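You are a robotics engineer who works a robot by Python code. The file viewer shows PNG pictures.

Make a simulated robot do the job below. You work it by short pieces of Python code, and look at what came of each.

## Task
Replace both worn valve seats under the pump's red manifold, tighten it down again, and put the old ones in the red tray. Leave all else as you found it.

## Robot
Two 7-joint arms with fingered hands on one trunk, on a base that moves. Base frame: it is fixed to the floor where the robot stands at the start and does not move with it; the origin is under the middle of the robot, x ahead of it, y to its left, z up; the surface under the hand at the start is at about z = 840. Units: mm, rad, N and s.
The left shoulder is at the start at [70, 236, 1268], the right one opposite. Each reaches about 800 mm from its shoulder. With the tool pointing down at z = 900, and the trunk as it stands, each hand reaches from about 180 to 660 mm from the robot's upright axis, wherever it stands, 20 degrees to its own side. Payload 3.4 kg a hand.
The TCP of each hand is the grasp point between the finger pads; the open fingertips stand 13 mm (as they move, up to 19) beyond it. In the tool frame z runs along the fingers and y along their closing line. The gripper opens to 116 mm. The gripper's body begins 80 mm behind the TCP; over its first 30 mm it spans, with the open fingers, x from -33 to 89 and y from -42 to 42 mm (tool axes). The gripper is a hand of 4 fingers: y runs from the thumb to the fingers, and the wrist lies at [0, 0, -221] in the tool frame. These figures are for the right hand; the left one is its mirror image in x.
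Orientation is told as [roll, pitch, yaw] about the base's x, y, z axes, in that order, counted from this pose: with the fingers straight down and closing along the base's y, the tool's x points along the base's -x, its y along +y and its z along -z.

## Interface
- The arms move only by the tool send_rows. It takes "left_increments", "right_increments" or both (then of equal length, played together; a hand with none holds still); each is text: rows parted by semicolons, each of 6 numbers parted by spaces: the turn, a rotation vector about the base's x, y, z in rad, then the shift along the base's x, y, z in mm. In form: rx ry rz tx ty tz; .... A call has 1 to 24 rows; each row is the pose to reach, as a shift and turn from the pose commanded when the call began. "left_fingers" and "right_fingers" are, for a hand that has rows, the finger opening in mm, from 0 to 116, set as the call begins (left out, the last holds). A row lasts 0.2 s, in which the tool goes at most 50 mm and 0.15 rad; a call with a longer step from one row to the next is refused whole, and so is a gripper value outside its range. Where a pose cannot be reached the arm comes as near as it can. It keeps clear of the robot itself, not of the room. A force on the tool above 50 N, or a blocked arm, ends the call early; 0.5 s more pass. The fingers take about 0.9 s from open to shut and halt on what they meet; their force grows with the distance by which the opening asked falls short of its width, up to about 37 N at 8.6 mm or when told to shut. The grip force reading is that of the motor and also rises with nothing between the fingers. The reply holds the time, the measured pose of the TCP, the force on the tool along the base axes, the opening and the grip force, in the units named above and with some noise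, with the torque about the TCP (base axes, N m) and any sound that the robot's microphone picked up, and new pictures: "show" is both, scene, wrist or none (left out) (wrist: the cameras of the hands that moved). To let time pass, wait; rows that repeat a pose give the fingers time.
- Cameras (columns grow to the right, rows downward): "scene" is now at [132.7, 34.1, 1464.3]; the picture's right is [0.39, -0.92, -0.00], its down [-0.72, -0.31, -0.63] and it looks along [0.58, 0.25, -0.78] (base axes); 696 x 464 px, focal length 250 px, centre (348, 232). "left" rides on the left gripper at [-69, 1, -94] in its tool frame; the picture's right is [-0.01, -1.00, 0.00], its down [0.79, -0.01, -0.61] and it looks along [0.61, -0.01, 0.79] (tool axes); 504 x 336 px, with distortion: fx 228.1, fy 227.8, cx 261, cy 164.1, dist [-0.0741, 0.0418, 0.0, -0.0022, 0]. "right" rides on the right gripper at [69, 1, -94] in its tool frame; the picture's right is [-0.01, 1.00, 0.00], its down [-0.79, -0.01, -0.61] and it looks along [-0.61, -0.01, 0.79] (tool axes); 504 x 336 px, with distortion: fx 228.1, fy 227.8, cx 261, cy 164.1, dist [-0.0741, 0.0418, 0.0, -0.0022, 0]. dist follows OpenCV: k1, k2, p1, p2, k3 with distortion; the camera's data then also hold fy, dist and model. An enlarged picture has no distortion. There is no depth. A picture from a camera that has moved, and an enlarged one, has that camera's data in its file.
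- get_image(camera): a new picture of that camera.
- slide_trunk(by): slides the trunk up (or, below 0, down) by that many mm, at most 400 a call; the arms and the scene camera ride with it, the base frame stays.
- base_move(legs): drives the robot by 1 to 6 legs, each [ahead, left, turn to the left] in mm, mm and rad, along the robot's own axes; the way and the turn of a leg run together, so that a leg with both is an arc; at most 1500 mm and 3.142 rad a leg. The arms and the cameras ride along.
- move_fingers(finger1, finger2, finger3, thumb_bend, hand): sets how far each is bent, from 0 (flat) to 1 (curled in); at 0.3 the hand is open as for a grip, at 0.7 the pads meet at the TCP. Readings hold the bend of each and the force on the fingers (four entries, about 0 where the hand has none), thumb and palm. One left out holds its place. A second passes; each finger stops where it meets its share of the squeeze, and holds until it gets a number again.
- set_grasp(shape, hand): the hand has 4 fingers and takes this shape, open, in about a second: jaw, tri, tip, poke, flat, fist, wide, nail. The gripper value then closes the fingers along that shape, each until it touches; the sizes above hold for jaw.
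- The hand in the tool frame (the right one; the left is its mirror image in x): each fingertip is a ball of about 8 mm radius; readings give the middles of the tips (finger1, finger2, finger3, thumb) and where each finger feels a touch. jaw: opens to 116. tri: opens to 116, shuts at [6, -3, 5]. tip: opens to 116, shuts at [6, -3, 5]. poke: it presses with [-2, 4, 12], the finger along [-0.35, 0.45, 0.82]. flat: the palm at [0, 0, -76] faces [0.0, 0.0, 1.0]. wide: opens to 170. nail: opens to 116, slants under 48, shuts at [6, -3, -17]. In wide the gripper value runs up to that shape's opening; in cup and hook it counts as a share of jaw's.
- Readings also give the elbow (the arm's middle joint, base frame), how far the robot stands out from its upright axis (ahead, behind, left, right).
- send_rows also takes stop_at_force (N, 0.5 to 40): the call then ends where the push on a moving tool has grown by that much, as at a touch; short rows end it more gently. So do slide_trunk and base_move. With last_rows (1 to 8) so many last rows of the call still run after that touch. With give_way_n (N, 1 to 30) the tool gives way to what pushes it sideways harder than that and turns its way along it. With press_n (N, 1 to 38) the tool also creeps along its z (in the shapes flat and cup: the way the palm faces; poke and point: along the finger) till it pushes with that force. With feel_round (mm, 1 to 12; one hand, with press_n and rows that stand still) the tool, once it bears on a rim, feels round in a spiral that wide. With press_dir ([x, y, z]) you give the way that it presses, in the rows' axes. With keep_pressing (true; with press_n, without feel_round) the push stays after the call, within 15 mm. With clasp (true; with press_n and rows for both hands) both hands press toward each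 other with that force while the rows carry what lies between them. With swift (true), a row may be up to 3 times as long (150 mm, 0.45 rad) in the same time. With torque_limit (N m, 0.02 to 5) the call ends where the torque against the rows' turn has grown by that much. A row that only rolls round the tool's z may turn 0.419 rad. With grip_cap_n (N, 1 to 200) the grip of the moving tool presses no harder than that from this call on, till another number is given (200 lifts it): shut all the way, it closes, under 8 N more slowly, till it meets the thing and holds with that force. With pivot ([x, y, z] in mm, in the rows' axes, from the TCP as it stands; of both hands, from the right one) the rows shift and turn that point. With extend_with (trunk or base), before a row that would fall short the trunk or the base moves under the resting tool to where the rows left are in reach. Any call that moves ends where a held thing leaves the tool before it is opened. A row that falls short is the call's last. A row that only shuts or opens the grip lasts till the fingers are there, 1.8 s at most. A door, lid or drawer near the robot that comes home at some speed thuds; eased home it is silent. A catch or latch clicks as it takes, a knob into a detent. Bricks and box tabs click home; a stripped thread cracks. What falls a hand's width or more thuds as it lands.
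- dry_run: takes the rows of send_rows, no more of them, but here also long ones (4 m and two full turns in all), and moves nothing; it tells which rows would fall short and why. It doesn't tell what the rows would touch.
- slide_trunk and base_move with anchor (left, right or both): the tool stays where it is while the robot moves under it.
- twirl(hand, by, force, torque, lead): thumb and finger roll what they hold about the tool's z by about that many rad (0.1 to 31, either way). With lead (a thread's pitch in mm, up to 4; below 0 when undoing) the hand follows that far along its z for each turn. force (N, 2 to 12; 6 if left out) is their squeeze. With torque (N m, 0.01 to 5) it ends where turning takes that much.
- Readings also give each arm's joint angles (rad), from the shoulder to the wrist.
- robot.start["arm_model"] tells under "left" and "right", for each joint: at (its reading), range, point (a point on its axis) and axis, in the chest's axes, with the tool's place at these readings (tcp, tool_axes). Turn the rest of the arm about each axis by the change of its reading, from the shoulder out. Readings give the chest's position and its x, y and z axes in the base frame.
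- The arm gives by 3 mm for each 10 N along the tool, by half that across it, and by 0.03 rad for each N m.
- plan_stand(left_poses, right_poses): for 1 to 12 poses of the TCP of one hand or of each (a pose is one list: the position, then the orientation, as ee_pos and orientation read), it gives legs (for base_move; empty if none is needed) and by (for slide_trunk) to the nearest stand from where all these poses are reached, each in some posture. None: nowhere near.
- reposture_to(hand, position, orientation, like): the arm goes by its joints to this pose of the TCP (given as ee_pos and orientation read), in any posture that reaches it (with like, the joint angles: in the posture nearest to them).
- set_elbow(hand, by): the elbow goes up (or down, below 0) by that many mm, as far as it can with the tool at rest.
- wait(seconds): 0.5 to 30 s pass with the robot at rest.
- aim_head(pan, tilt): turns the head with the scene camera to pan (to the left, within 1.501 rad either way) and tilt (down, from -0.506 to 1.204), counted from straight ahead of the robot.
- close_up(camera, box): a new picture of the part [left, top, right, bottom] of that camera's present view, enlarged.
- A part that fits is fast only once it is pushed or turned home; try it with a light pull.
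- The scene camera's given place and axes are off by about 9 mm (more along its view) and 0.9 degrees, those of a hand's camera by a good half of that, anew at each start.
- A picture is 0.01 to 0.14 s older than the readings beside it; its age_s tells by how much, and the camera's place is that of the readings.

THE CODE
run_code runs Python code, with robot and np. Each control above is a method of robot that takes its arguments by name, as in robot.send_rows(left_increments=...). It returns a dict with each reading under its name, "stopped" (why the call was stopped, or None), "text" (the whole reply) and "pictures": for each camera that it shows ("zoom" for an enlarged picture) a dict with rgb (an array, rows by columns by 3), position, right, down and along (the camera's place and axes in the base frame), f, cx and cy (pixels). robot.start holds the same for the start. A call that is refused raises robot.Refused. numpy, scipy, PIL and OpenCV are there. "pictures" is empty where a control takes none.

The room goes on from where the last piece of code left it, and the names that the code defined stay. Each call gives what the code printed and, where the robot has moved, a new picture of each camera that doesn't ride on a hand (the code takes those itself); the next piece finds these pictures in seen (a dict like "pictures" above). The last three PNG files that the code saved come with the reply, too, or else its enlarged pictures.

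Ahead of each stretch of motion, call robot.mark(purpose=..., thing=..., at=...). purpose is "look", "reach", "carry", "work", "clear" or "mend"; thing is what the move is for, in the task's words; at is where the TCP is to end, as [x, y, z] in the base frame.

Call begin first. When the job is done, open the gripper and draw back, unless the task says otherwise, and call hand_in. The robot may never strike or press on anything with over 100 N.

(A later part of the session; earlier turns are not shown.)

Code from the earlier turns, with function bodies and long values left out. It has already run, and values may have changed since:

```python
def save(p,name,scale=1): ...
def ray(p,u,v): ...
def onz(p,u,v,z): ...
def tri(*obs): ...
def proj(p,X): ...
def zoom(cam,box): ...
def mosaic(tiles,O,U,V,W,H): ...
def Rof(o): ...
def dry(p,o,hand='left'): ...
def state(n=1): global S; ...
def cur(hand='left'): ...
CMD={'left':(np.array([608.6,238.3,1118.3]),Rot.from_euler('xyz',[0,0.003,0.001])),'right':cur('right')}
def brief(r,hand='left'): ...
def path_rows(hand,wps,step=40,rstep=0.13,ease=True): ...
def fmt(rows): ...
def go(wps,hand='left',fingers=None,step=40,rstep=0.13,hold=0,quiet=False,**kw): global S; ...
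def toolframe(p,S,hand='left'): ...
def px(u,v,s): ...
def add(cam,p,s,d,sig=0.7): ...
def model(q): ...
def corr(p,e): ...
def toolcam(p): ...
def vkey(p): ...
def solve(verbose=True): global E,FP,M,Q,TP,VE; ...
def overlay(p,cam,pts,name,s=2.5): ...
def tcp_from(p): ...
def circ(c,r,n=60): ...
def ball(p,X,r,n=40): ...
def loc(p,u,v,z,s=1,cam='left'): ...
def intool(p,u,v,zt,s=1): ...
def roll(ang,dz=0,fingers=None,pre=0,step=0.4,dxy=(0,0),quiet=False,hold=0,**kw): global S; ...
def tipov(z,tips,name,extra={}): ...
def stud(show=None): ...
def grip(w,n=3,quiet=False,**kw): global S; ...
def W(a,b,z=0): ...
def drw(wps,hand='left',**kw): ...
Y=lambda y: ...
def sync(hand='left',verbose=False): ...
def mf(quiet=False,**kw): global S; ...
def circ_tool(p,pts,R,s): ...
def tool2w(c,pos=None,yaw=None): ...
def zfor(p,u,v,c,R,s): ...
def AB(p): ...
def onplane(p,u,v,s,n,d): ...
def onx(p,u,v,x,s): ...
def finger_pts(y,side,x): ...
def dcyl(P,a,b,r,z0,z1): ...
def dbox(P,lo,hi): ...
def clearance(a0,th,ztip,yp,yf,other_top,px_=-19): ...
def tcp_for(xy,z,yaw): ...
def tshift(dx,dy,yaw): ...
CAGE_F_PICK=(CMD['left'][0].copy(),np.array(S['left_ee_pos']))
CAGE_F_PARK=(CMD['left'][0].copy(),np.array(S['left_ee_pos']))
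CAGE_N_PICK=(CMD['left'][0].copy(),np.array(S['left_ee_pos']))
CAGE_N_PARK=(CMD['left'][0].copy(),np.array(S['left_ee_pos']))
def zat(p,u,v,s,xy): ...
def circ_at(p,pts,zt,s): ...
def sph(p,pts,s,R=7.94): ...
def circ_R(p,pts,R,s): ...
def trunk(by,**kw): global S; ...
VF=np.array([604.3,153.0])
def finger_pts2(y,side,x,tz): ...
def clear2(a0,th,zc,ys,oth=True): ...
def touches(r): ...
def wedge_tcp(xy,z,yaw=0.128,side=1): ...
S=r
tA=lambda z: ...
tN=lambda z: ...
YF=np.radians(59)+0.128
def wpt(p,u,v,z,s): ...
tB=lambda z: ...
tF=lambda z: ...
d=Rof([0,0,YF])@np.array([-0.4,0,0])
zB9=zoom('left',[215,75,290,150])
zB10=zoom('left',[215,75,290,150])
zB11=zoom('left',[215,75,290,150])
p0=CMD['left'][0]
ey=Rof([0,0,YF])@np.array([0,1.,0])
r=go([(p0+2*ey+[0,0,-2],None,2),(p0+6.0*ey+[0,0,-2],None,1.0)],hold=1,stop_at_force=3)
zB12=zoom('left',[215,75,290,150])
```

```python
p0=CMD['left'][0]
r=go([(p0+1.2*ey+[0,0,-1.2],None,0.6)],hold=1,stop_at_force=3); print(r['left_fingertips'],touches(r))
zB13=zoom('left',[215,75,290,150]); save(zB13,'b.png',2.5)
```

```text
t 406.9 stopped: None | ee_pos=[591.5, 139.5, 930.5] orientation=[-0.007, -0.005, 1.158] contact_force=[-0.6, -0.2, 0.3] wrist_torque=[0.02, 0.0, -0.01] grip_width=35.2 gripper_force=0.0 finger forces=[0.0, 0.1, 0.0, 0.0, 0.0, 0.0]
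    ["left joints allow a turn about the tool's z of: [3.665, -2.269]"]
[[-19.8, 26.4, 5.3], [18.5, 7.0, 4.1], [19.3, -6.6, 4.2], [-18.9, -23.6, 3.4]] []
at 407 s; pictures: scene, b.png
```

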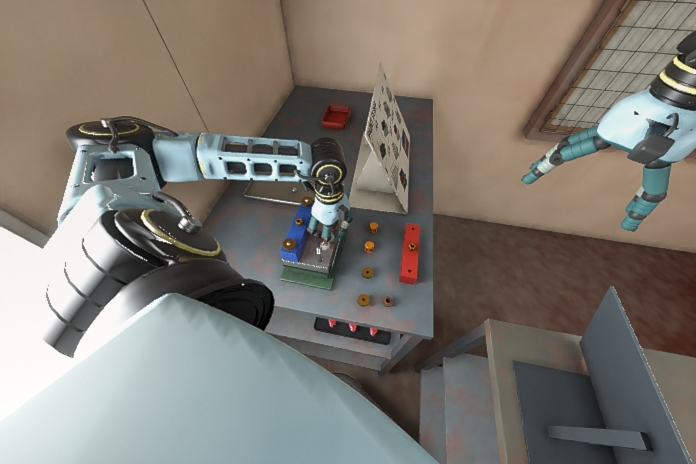

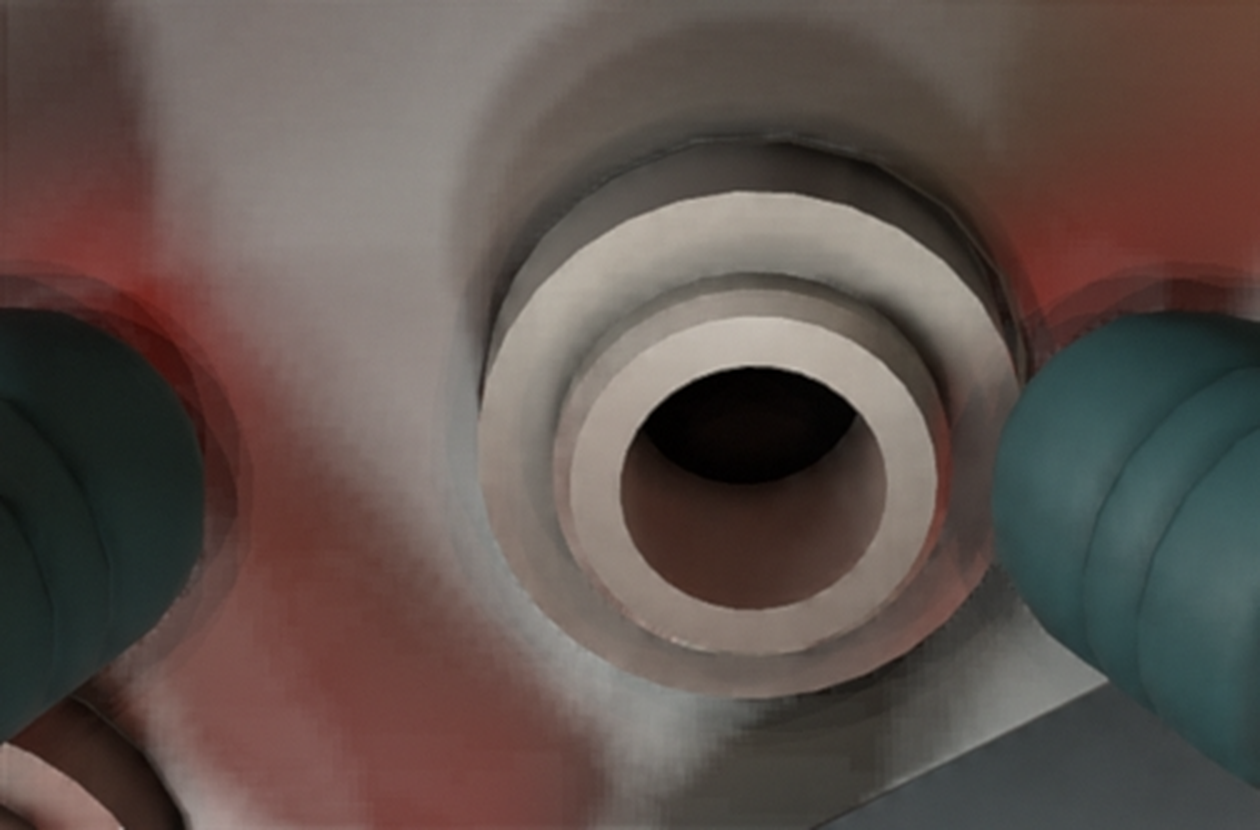

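```python
sh=[(755,191),(630,220),(880,220),(530,300),(980,305),(478,440),(530,610),(745,698),(930,640)]
c=circ_R(zB13,sh,12.5,2.5); print(c.round(1),tool2w(c).round(1)); NEWF=tool2w(c)
BALL=np.array([764.5,350.])
tb=lambda z: tcp_for(BALL,z,YF)
robot.mark(purpose='mend',thing='ball of the far valve',at=tb(858).tolist())
p0=CMD['left'][0]
wps=[(p0-3*ey+[0,0,22],None,12),(p0-4*ey+[0,0,68],None,28),(p0+[45,50,80],None,40),(tb(1000)-[25,25,0],None,45),(tb(960),None,36),(tb(892),None,30)]
print(drw(wps))
r=go(wps,hold=1)
zb=zoom('left',[170,50,350,200]); save(zb,'a.png',2.5)
```

```text
[-19.1  -5.1   7.5] [603.9 154.9 923.1]
every row is in reach
left fingertips at the last pose, as now bent (base frame): [[741.0, 361.0, 887.0], [743.0, 318.0, 888.0], [756.0, 313.0, 888.0], [786.0, 341.0, 888.0]]
t 410.5 stopped: None | ee_pos=[756.8, 332.5, 890.3] orientation=[-0.005, -0.002, 1.158] contact_force=[0.3, -0.9, 0.1] wrist_torque=[0.0, 0.04, 0.0] grip_width=35.2 gripper_force=0.1 finger forces=[0.0, 0.0, 0.0, 0.0, 0.0, 0.1]
    ["left joints allow a turn about the tool's z of: [2.618, -3.316]"]
at 410 s; pictures: scene, a.png
```

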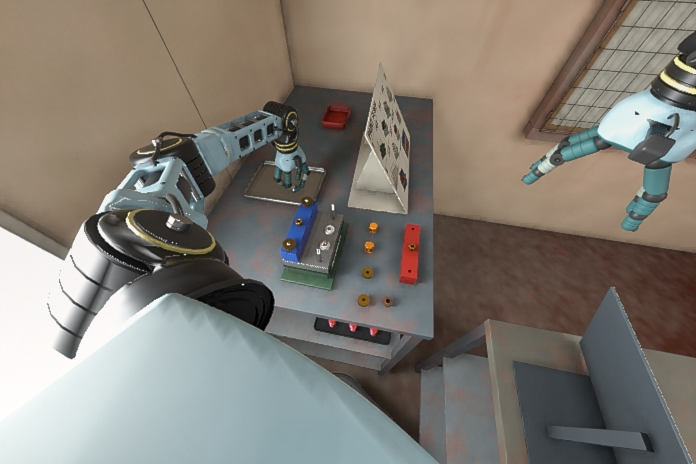

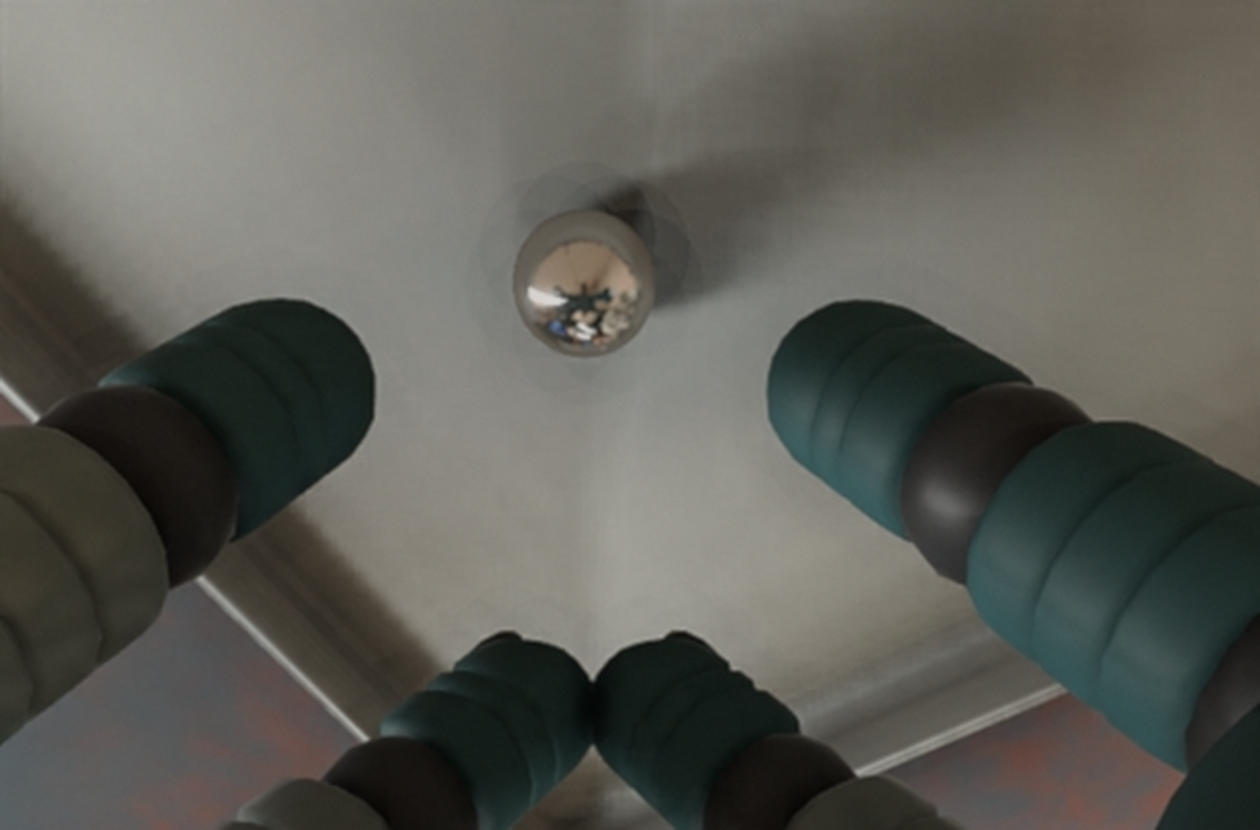

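```python
zt=890.3-852
c=intool(zb,584,283,zt,2.5); e=intool(zb,655,283,zt,2.5); print(c,np.linalg.norm(e-c),tool2w(c))
BALL=tool2w(c)[:2]
tb=lambda z: np.r_[BALL,z]-Rof([0,0,YF])@np.array([-19.2,0.3,0])
print(tb(858),CMD['left'][0])
r=go([(tb(867),None,9),(tb(859.0),None,2)],hold=1,stop_at_force=1.5); print(r['left_fingertips'],touches(r))
zb2=zoom('left',[170,50,350,200]); save(zb2,'a.png',2.5)
```

```text
[-15.35777026   1.36830592  38.3       ] 8.028489961089836 [761.91389279 347.11000215 852.02442938]
[754.4816564  329.40430075 858.        ] [756.87327494 332.59790056 892.        ]
t 412.7 stopped: None | ee_pos=[754.4, 329.5, 858.7] orientation=[-0.006, -0.003, 1.16] contact_force=[-0.2, -0.5, 0.7] wrist_torque=[0.05, 0.02, 0.04] grip_width=35.2 gripper_force=0.0 finger forces=[0.2, 0.1, 0.0, 0.0, 0.1, 0.0]
    ["left joints allow a turn about the tool's z of: [2.618, -3.316]"]
[[-19.8, 26.4, 5.3], [18.5, 7.0, 4.1], [19.3, -6.6, 4.2], [-18.9, -23.6, 3.4]] []
at 413 s; pictures: scene, a.png
```

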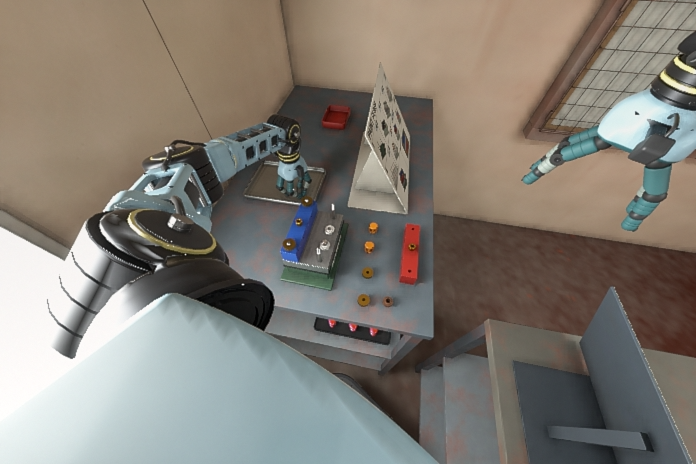

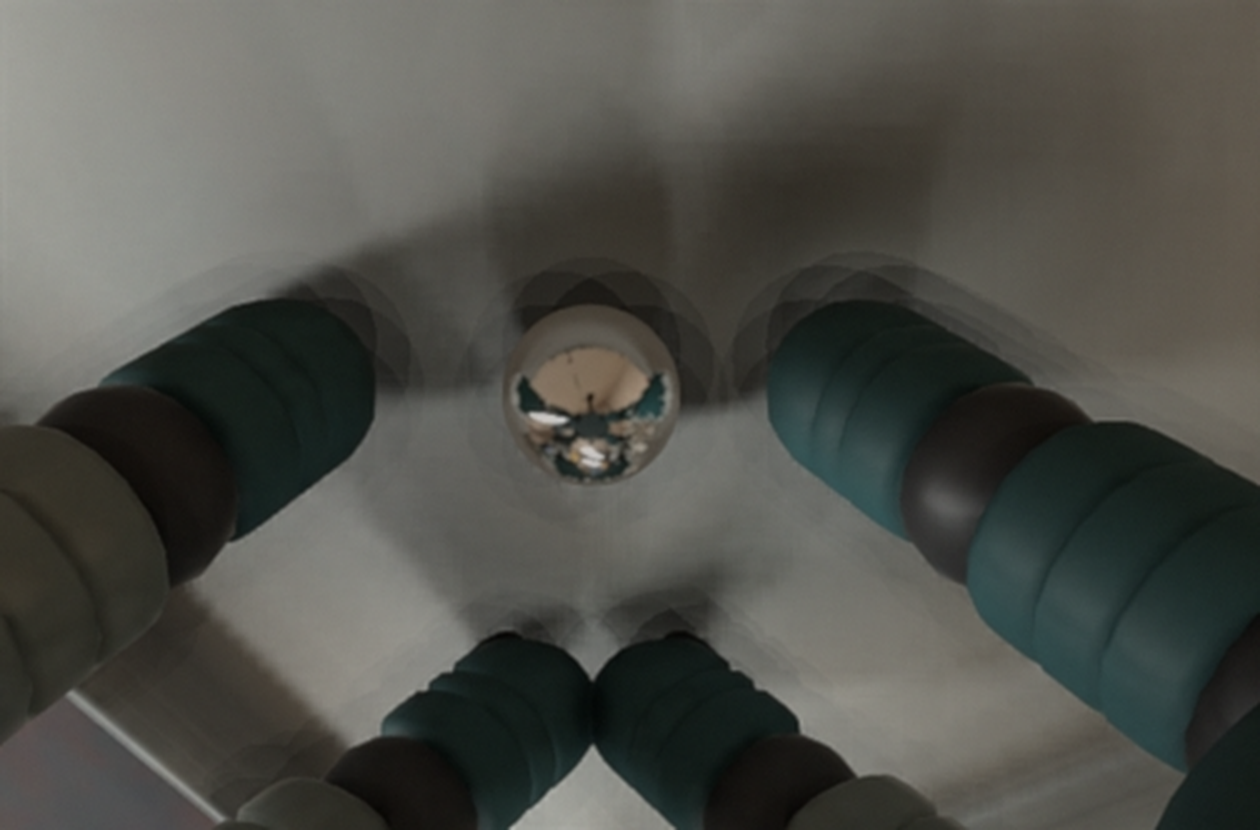

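```python
c=intool(zb2,591,395,6.7,2.5); print(c)
p0=CMD['left'][0]; d=Rof([0,0,YF])@np.array([c[0]+19.3,0,0]); print(d)
if np.linalg.norm(d)>0.7: r=go([(p0+d,None,2)],hold=1)
r=mf(finger1=0.668,thumb_bend=0.668)
zb3=zoom('left',[170,50,350,200]); save(zb3,'a.png',2.5)
robot.mark(purpose='carry',thing='ball of the far valve',at=tcp_for(VF,938,YF).tolist())
if min(r['left_finger forces'][0],r['left_finger forces'][4])>2:
    p0=CMD['left'][0]
    r=go([(p0+[0,0,5],None,2.5),(p0+[0,0,16],None,6)],hold=1); print(touches(r))
    zb4=zoom('left',[170,50,350,200]); save(zb4,'b.png',2.5)
```

```text
[-17.5495425    0.05071598   6.7       ]
[-0.70264516 -1.60324397  0.        ]
t 413.3 stopped: None | ee_pos=[753.9, 329.0, 859.5] orientation=[-0.006, -0.003, 1.16] contact_force=[0.1, -0.4, 0.5] wrist_torque=[-0.02, -0.01, 0.02] grip_width=36.0 gripper_force=0.0 finger forces=[0.0, 0.0, 0.0, 0.0, 0.0, 0.0]
    ["left joints allow a turn about the tool's z of: [2.618, -3.316]"]
t 414.6 stopped: None | ee_pos=[753.8, 328.9, 859.8] orientation=[-0.006, -0.003, 1.16] contact_force=[0.3, -0.6, -0.1] wrist_torque=[-0.01, 0.0, 0.02] grip_width=13.0 gripper_force=3.4 finger forces=[3.7, 0.0, 0.0, 0.0, 3.8, 0.0]
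    [[-19.0, 14.4, 4.6], [18.5, 7.0, 4.1], [19.3, -6.6, 4.2], [-18.7, -13.5, 5.7]] [0.66, 0.71, 0.7, 0.67] ['left_touch: [[-19.0, 8.2, 5.6], -, -, [-18.7, -7.9, 6.3]]']
t 415.8 stopped: None | ee_pos=[753.0, 328.3, 873.5] orientation=[-0.006, -0.003, 1.16] contact_force=[0.4, -0.7, -0.2] wrist_torque=[0.0, -0.03, -0.01] grip_width=13.0 gripper_force=3.6 finger forces=[3.8, 0.0, 0.1, 0.0, 3.7, 0.1]
    ["left joints allow a turn about the tool's z of: [2.618, -3.316]"]
['left_touch: [[-18.5, 8.1, 4.7], -, -, [-18.8, -8.0, 4.8]]']
at 416 s; pictures: scene, a.png, b.png
```

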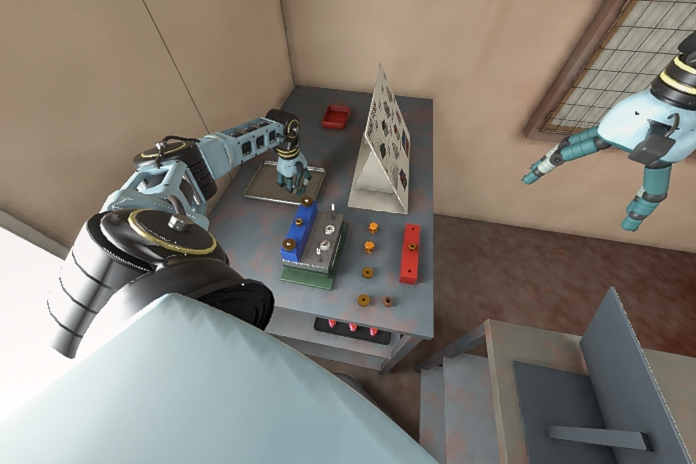

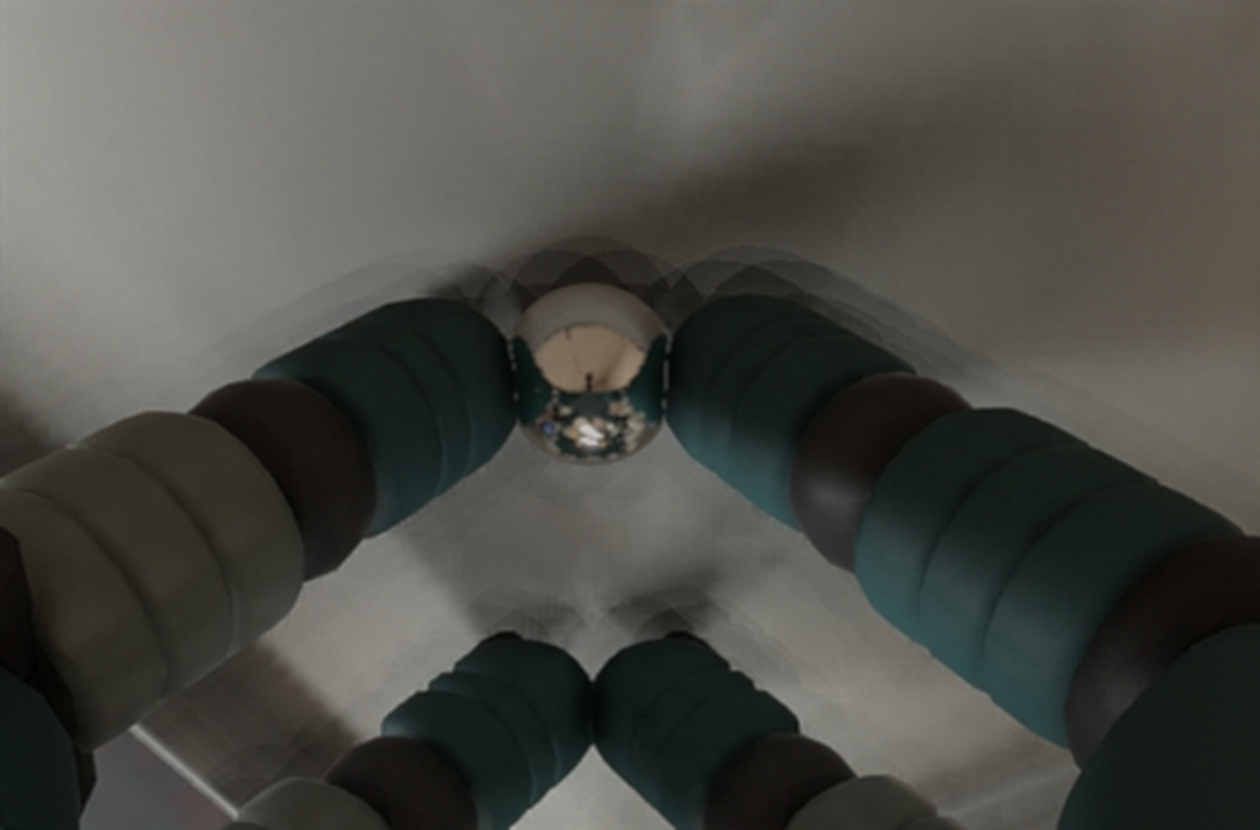

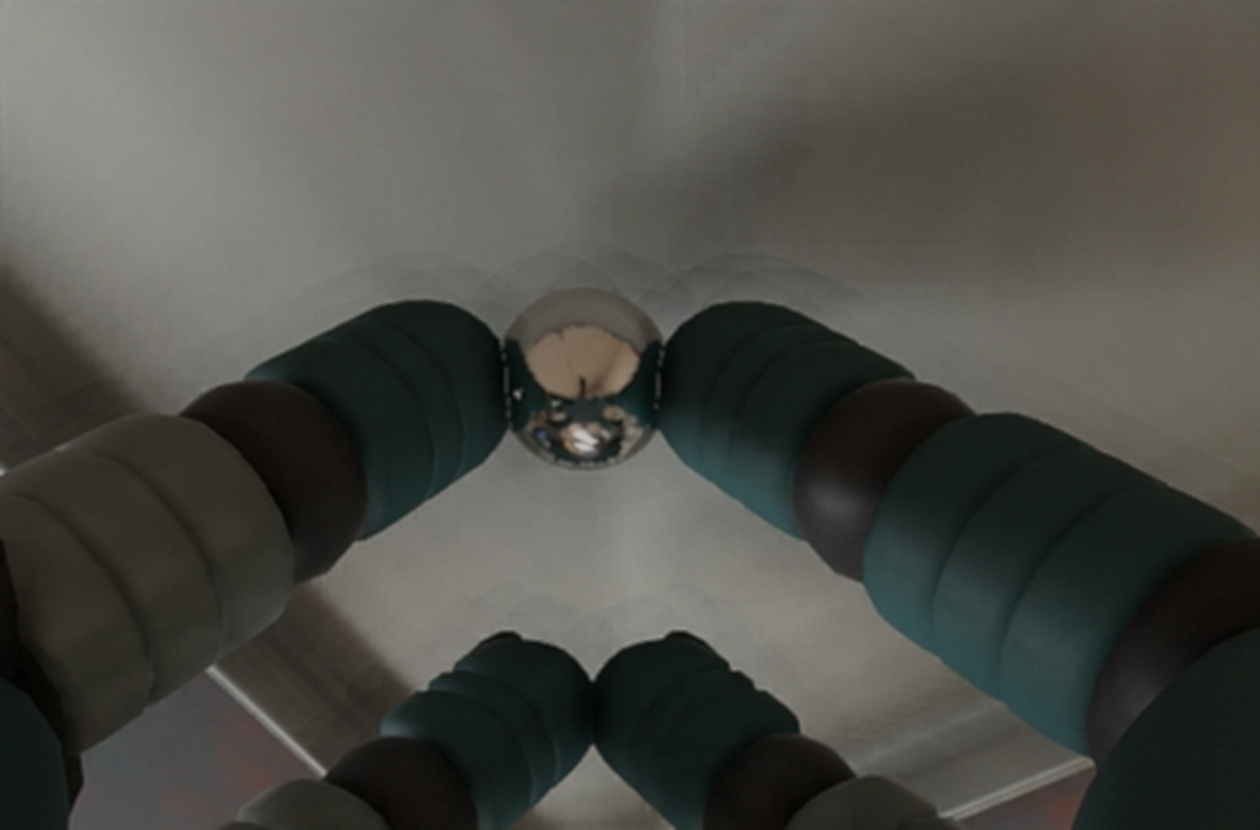

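```python
cb=intool(zb4,584,380,5.7,2.5); print(cb)
SF=np.array([604.1,153.8])
tF=lambda z: np.r_[SF,z]-Rof([0,0,YF])@np.array([cb[0],cb[1],0])
p0=CMD['left'][0]
wps=[(p0+[-4,-4,40],None,22),(p0+[-22,-25,118],None,36),(tF(1008)+[30,38,0],None,38),(tF(996),None,26),(tF(950),None,20)]
print(drw(wps))
r=go(wps,hold=1); print(touches(r))
zb5=zoom('left',[170,50,350,200]); save(zb5,'a.png',2.5)
```

```text
[-19.54911528   0.6393978    5.7       ]
every row is in reach
left fingertips at the last pose, as now bent (base frame): [[592.0, 159.0, 946.0], [583.0, 121.0, 946.0], [596.0, 116.0, 946.0], [617.0, 148.0, 946.0]]
t 419.3 stopped: None | ee_pos=[596.5, 136.0, 950.0] orientation=[-0.006, -0.003, 1.16] contact_force=[0.0, 0.0, 0.0] wrist_torque=[-0.02, 0.02, 0.0] grip_width=12.9 gripper_force=3.7 finger forces=[3.6, 0.0, 0.0, 0.1, 3.6, 0.1]
    ["left joints allow a turn about the tool's z of: [3.665, -2.269]"]
['left_touch: [[-18.4, 8.1, 5.0], -, -, [-18.9, -8.4, 5.2]]']
at 419 s; pictures: scene, a.png
```

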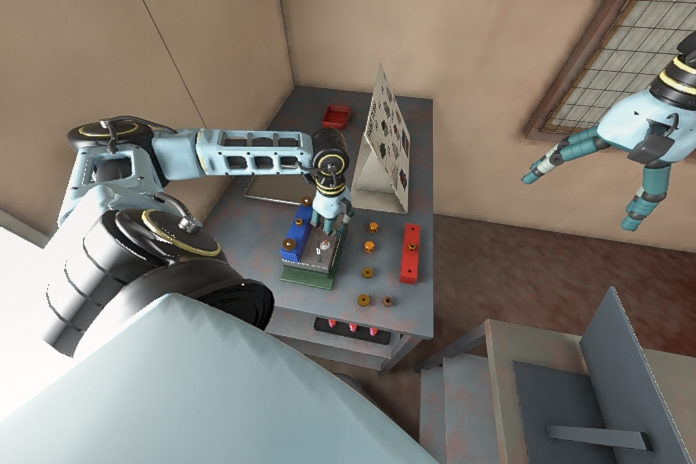

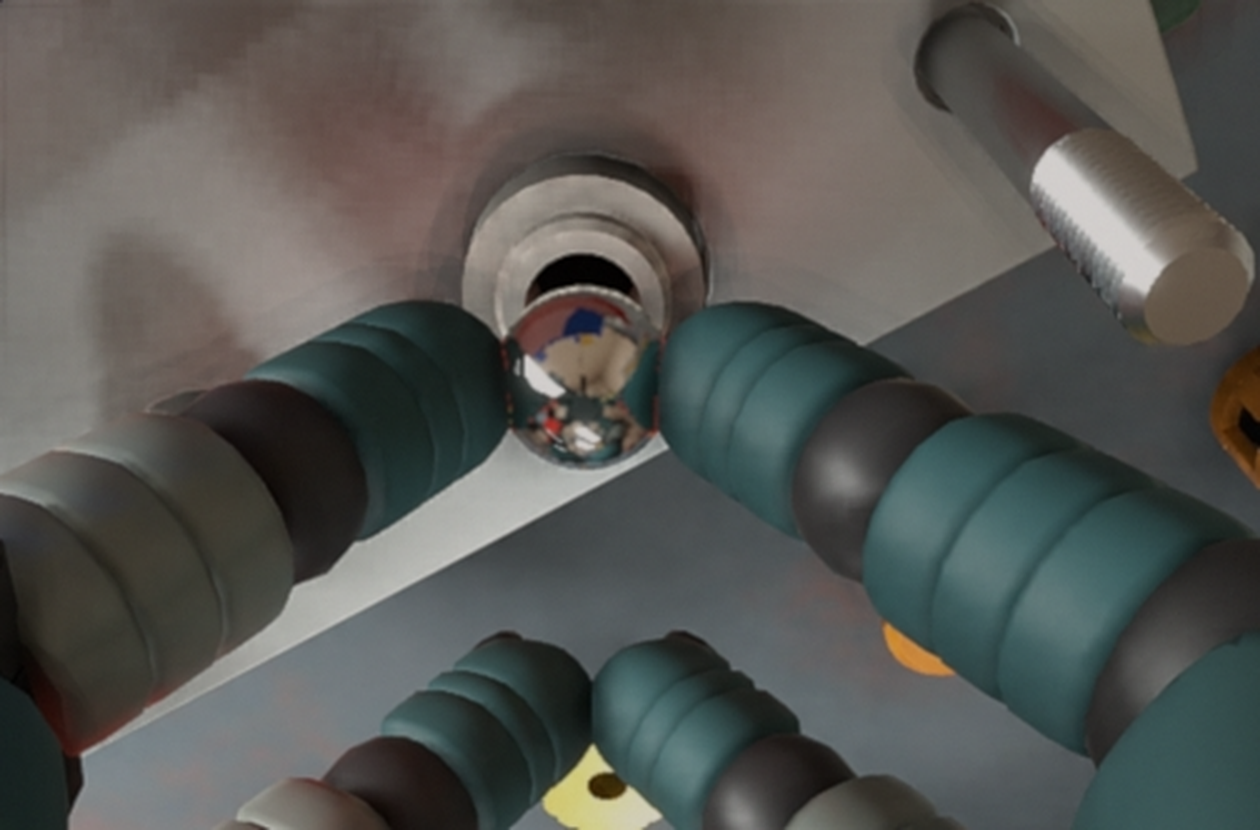

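```python
sh=[(462,293),(706,290),(585,174),(498,207),(670,205)]
c,R=circ_at(zb5,sh,950-922.2,2.5); print(c,R,tool2w([*c,27.8])); SF=tool2w([*c,27.8])[:2]
cb=intool(zb5,583,377,5.7,2.5); print(cb)
d=Rof([0,0,YF])@np.array([c[0]-cb[0],c[1]-cb[1],0]); print(d)
p0=CMD['left'][0]
if np.linalg.norm(d)<2.5:
    r=go([(np.r_[(p0+d)[:2],942.5],None,4),(np.r_[(p0+d)[:2],936],None,1.0)],stop_at_force=1.5); print(touches(r))
    CMD['left']=(CMD['left'][0],Y(YF)); print(sync())
    zb6=zoom('left',[170,50,350,200]); save(zb6,'a.png',2.5)
```

```text
[-18.09054957   0.99534492] 12.798845189661806 [602.99795341 152.99273775 922.24892506]
[-19.84396187   0.72444008   5.7       ]
[-0.95195298 -1.49720729  0.        ]
t 421.6 stopped: None | ee_pos=[596.6, 134.1, 936.4] orientation=[-0.006, -0.003, 1.16] contact_force=[0.6, -0.4, 0.9] wrist_torque=[0.0, 0.01, 0.01] grip_width=12.9 gripper_force=3.9 finger forces=[3.8, 0.0, 0.0, 0.0, 4.2, 0.0]
    ["left joints allow a turn about the tool's z of: [3.665, -2.269]"]
['left_touch: [[-19.0, 8.5, 5.6], -, -, [-18.8, -8.6, 4.8]]']
[595.76232418 134.3855125  935.9625    ]
at 422 s; pictures: scene, a.png
```

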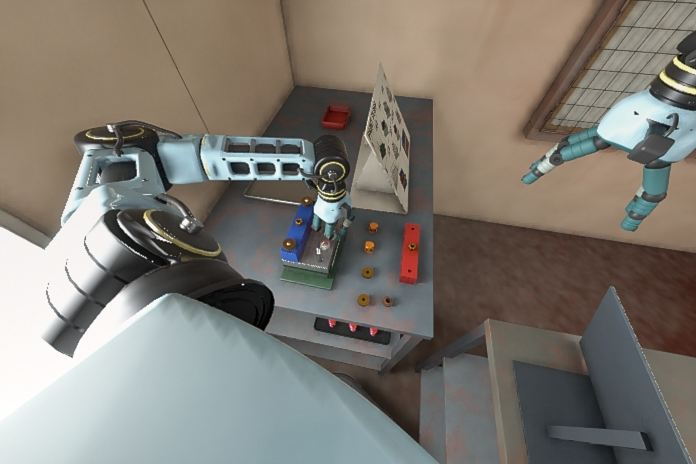

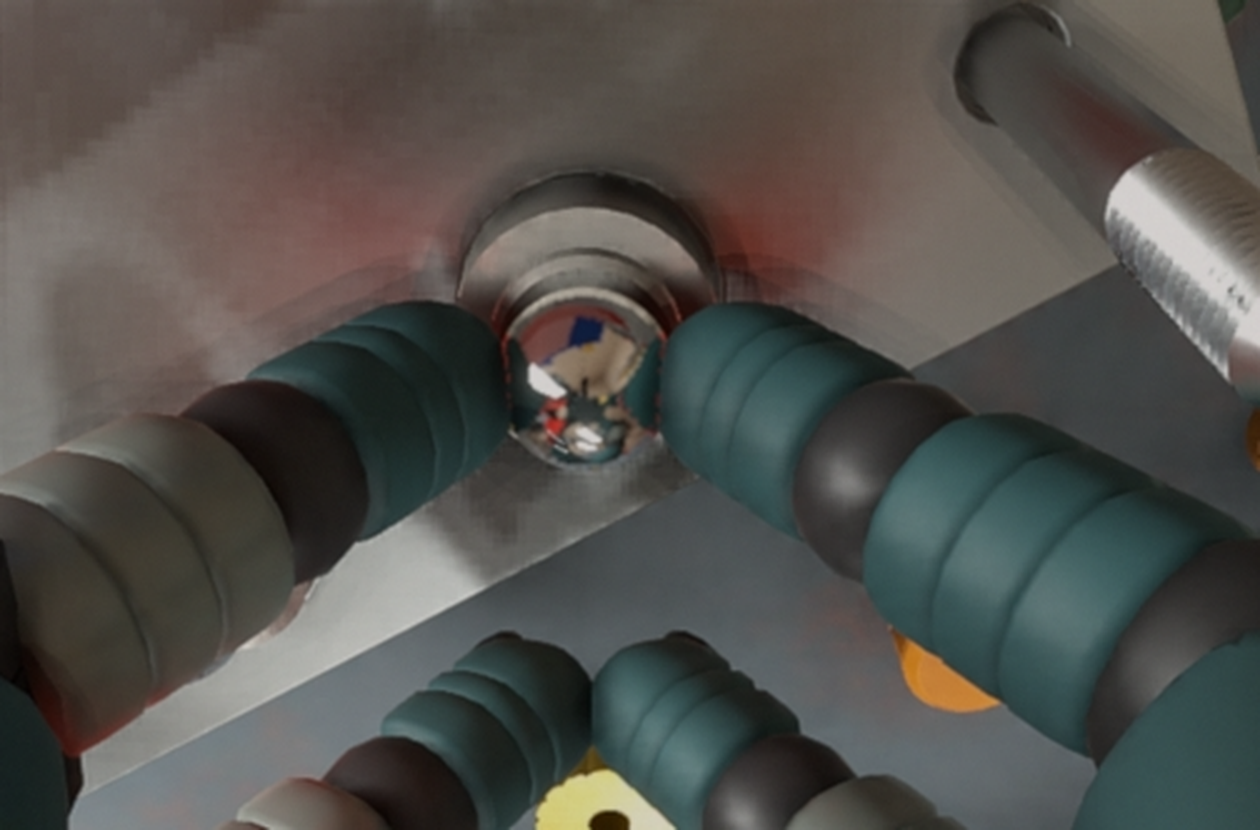

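```python
robot.mark(purpose='clear',thing='ball of the far valve',at=(CMD['left'][0]+[0,0,50]).tolist())
r=mf(finger1=0.575,thumb_bend=0.575)
zb7=zoom('left',[170,50,350,200]); save(zb7,'a.png',2.5)
print(CAGE_F_PARK,CAGE_F_PICK,CAGE_N_PARK,CAGE_N_PICK)
```

```text
t 422.7 stopped: None | ee_pos=[596.5, 134.2, 936.0] orientation=[-0.006, -0.003, 1.16] contact_force=[0.7, -0.5, 0.4] wrist_torque=[-0.02, -0.02, 0.04] grip_width=39.2 gripper_force=0.0 finger forces=[0.0, 0.0, 0.0, 0.0, 0.1, 0.1]
    [[-19.2, 26.9, 5.3], [18.5, 7.0, 4.1], [19.3, -6.6, 4.2], [-19.1, -27.7, 5.0]] [0.57, 0.71, 0.7, 0.57] []
(array([690.43268135,  38.42845449, 861.0625    ]), array([689.7,  39.5, 861.4])) (array([596.26664165, 136.90390193, 945.        ]), array([596. , 136.9, 944. ])) (array([639.5677798 ,  32.48860796, 861.55      ]), array([640.6,  32.4, 861.9])) (array([566.07419445, 133.3390109 , 945.        ]), array([565.3, 133.2, 943.3]))
at 423 s; pictures: scene, a.png
```

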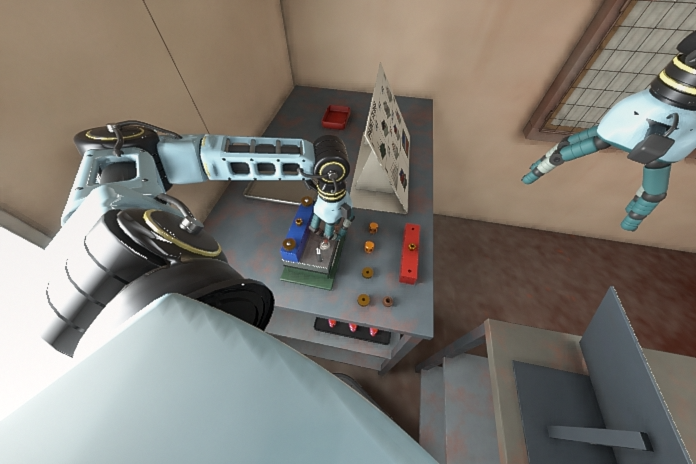

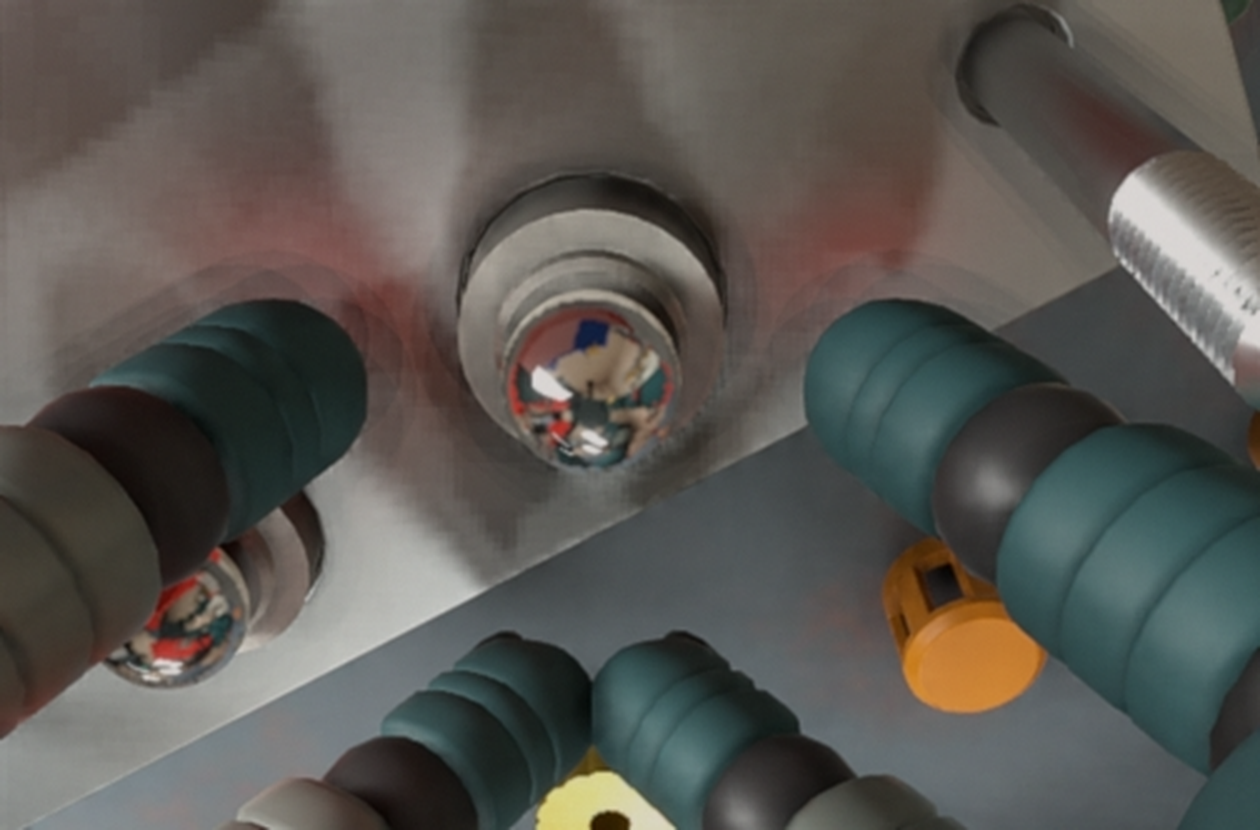

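```python
SEATF_TCP=np.array(S['left_ee_pos']); SEATF_CMD=CMD['left'][0].copy()
pc=CAGE_F_PARK[0].copy()
robot.mark(purpose='reach',thing='cage of the far valve',at=pc.tolist())
p0=CMD['left'][0]
wps=[(p0+[0,0,22],None,12),(p0+[2,-22,50],None,26),(np.r_[pc[:2],965]+[-25,15,0],Y(1.105),38),(np.r_[pc[:2],930],None,32),(np.r_[pc[:2],890],None,22)]
print(drw(wps))
r=go(wps,hold=1)
zc=zoom('left',[170,50,350,200]); save(zc,'a.png',2.5)
```

```text
every row is in reach
left fingertips at the last pose, as now bent (base frame): [[675.0, 68.0, 885.0], [676.0, 25.0, 886.0], [688.0, 18.0, 886.0], [723.0, 43.0, 885.0]]
t 425.4 stopped: None | ee_pos=[688.7, 37.6, 887.5] orientation=[-0.003, -0.004, 1.106] contact_force=[0.1, 0.5, -0.1] wrist_torque=[-0.01, 0.02, 0.01] grip_width=38.6 gripper_force=0.1 finger forces=[0.1, 0.0, 0.0, 0.1, 0.0, 0.0]
    ["left joints allow a turn about the tool's z of: [3.491, -2.967]"]
at 425 s; pictures: scene, a.png
```

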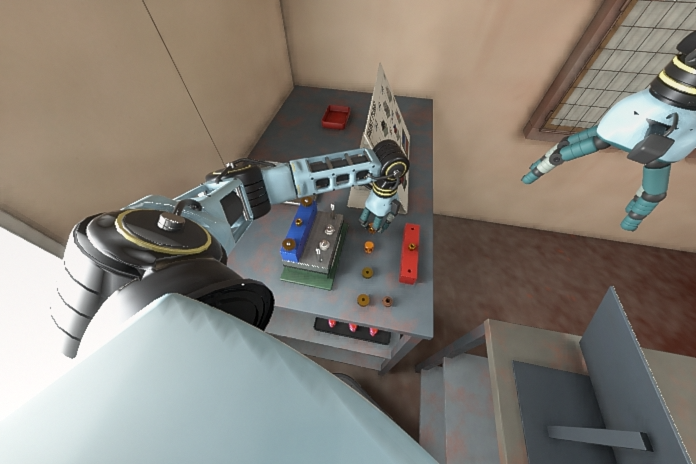

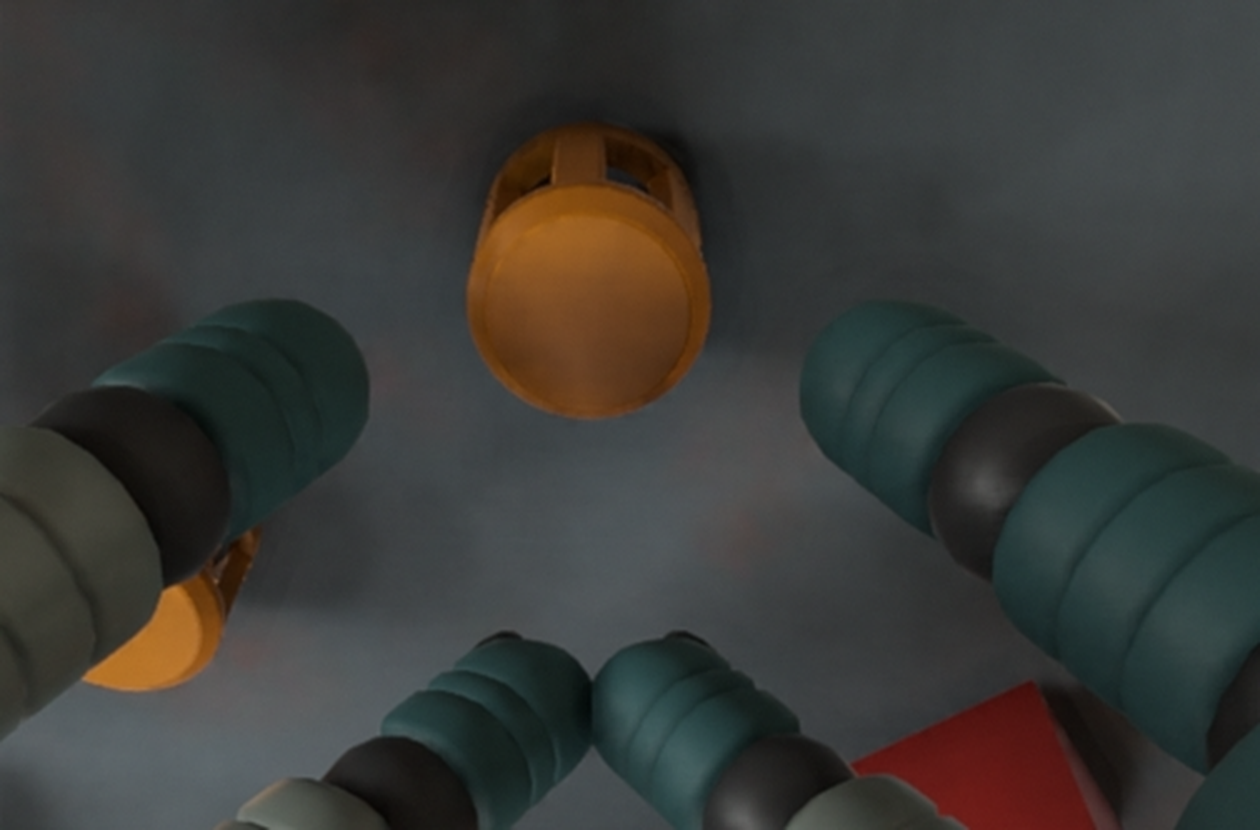

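```python
pts=[(467,300),(711,300),(592,418),(588,184),(503,384),(678,384)]
for z in (862,864,866): c,R=circ_at(zc,pts,887.5-z,2.5); print(z,c,R,tool2w([*c,887.5-z]))
c,R=circ_at(zc,pts,887.5-863.5,2.5); CF=tool2w([*c,24])[:2]
t=np.r_[CF,861.3]-Rof([0,0,1.105])@np.array([-19.3,0.3,0]); print(t)
r=go([(t+[0,0,10],None,10),(t,None,4)],hold=1)
zc2=zoom('left',[170,50,350,200]); save(zc2,'a.png',2.5)
```

```text
862 [-17.81619479   0.52044374] 12.690265555492907 [696.33475853  53.81617528 862.07002202]
864 [-18.67546659   0.47483757] 12.480974560335122 [696.75173422  54.55937851 864.07357092]
866 [-19.53473839   0.4292314 ] 12.271683565177309 [697.16870991  55.30258175 866.07711981]
[688.24723499  36.99497849 861.3       ]
t 426.8 stopped: None | ee_pos=[687.9, 37.5, 860.7] orientation=[-0.005, -0.005, 1.107] contact_force=[-0.2, 0.1, 0.3] wrist_torque=[-0.03, 0.0, -0.01] grip_width=38.6 gripper_force=0.1 finger forces=[0.0, 0.1, 0.1, 0.0, 0.0, 0.0]
    ["left joints allow a turn about the tool's z of: [3.491, -2.967]"]
at 427 s; pictures: scene, a.png
```

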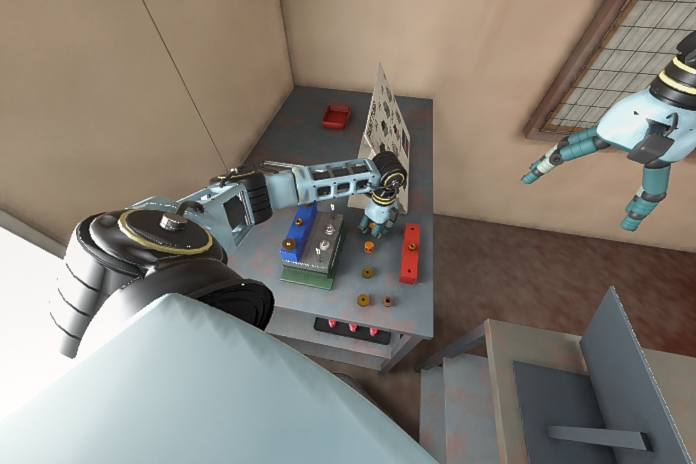

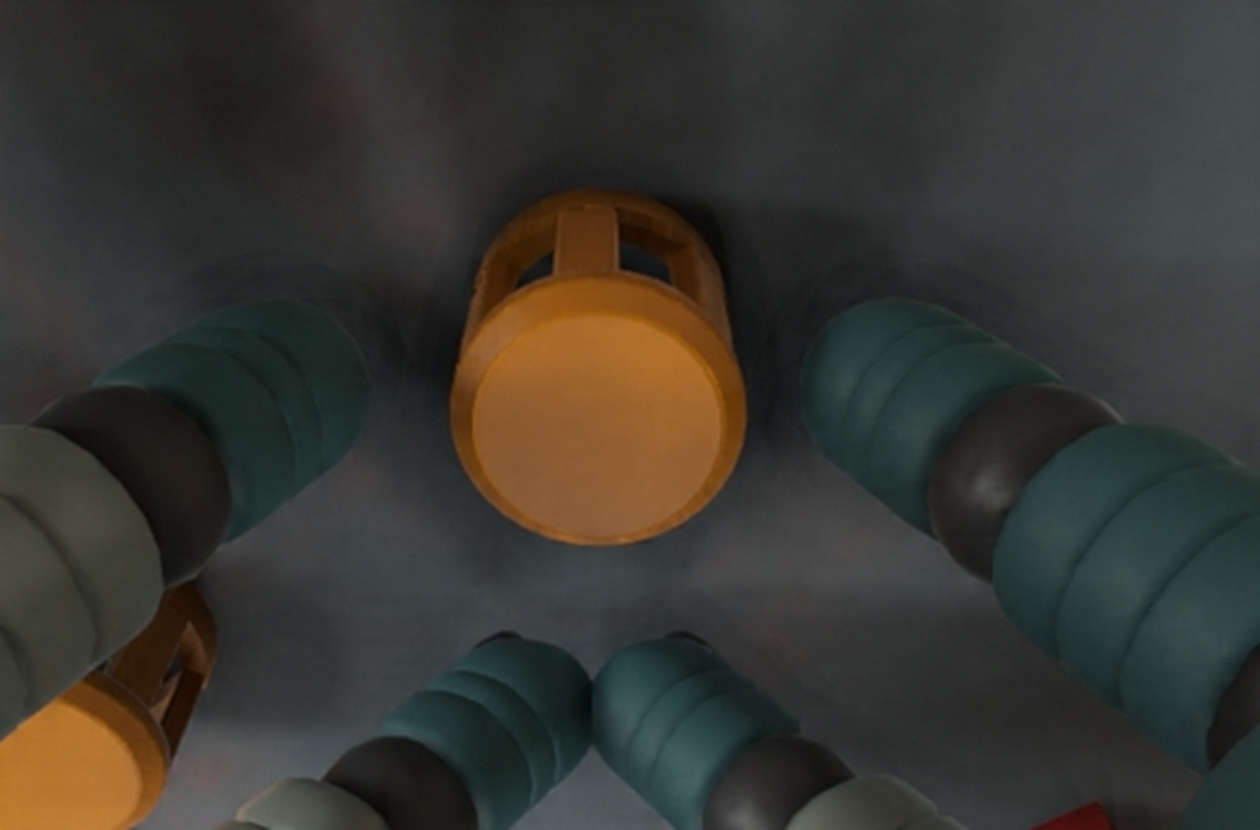

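```python
pts=[(450,412),(746,412),(600,546),(597,274),(490,505),(705,505)]
c=circ_R(zc2,pts,12.45,2.5); print(c, circ_at(zc2,pts,-3,2.5))
c,R=circ_at(zc2,pts,-3,2.5)
if abs(c[0]+19.3)>1.2:
    r=go([(CMD['left'][0]+Rof([0,0,1.105])@np.array([c[0]+19.3,0,0]),None,2)],hold=1)
r=mf(finger1=0.637,thumb_bend=0.637)
robot.mark(purpose='carry',thing='cage of the far valve',at=[596.5,134.2,943])
zc3=zoom('left',[170,50,350,200]); save(zc3,'a.png',2.5)
if min(r['left_finger forces'][0],r['left_finger forces'][4])>2:
    p0=CMD['left'][0]
    r=go([(p0+[0,0,5],None,2.5),(p0+[0,0,20],None,8)]); print(touches(r))
    zc4=zoom('left',[170,50,350,200]); save(zc4,'b.png',2.5)
```

```text
[-20.66069379  -0.71495482  -4.        ] (array([-20.12394385,  -0.69828352]), 12.605505386887131)
t 428.1 stopped: None | ee_pos=[687.7, 38.2, 859.6] orientation=[-0.007, -0.006, 1.107] contact_force=[0.7, -0.5, 0.6] wrist_torque=[0.0, -0.03, 0.04] grip_width=21.5 gripper_force=3.9 finger forces=[3.8, 0.1, 0.1, 0.0, 3.9, 0.0]
    [[-19.0, 19.1, 5.2], [18.5, 7.0, 4.1], [19.3, -6.6, 4.2], [-18.9, -18.2, 4.8]] [0.63, 0.71, 0.7, 0.64] ['left_touch: [[-18.4, 13.9, 5.4], -, -, [-18.7, -12.1, 4.9]]']
t 429.4 stopped: None | ee_pos=[689.8, 36.5, 880.1] orientation=[-0.007, -0.005, 1.107] contact_force=[1.0, 0.8, -0.4] wrist_torque=[0.01, 0.02, -0.04] grip_width=21.5 gripper_force=3.8 finger forces=[3.8, 0.0, 0.0, 0.1, 3.8, 0.1]
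    ["left joints allow a turn about the tool's z of: [3.491, -2.967]"]
['left_touch: [[-18.0, 13.5, 3.3], -, -, [-18.8, -12.6, 5.0]]']
at 429 s; pictures: scene, a.png, b.png
```

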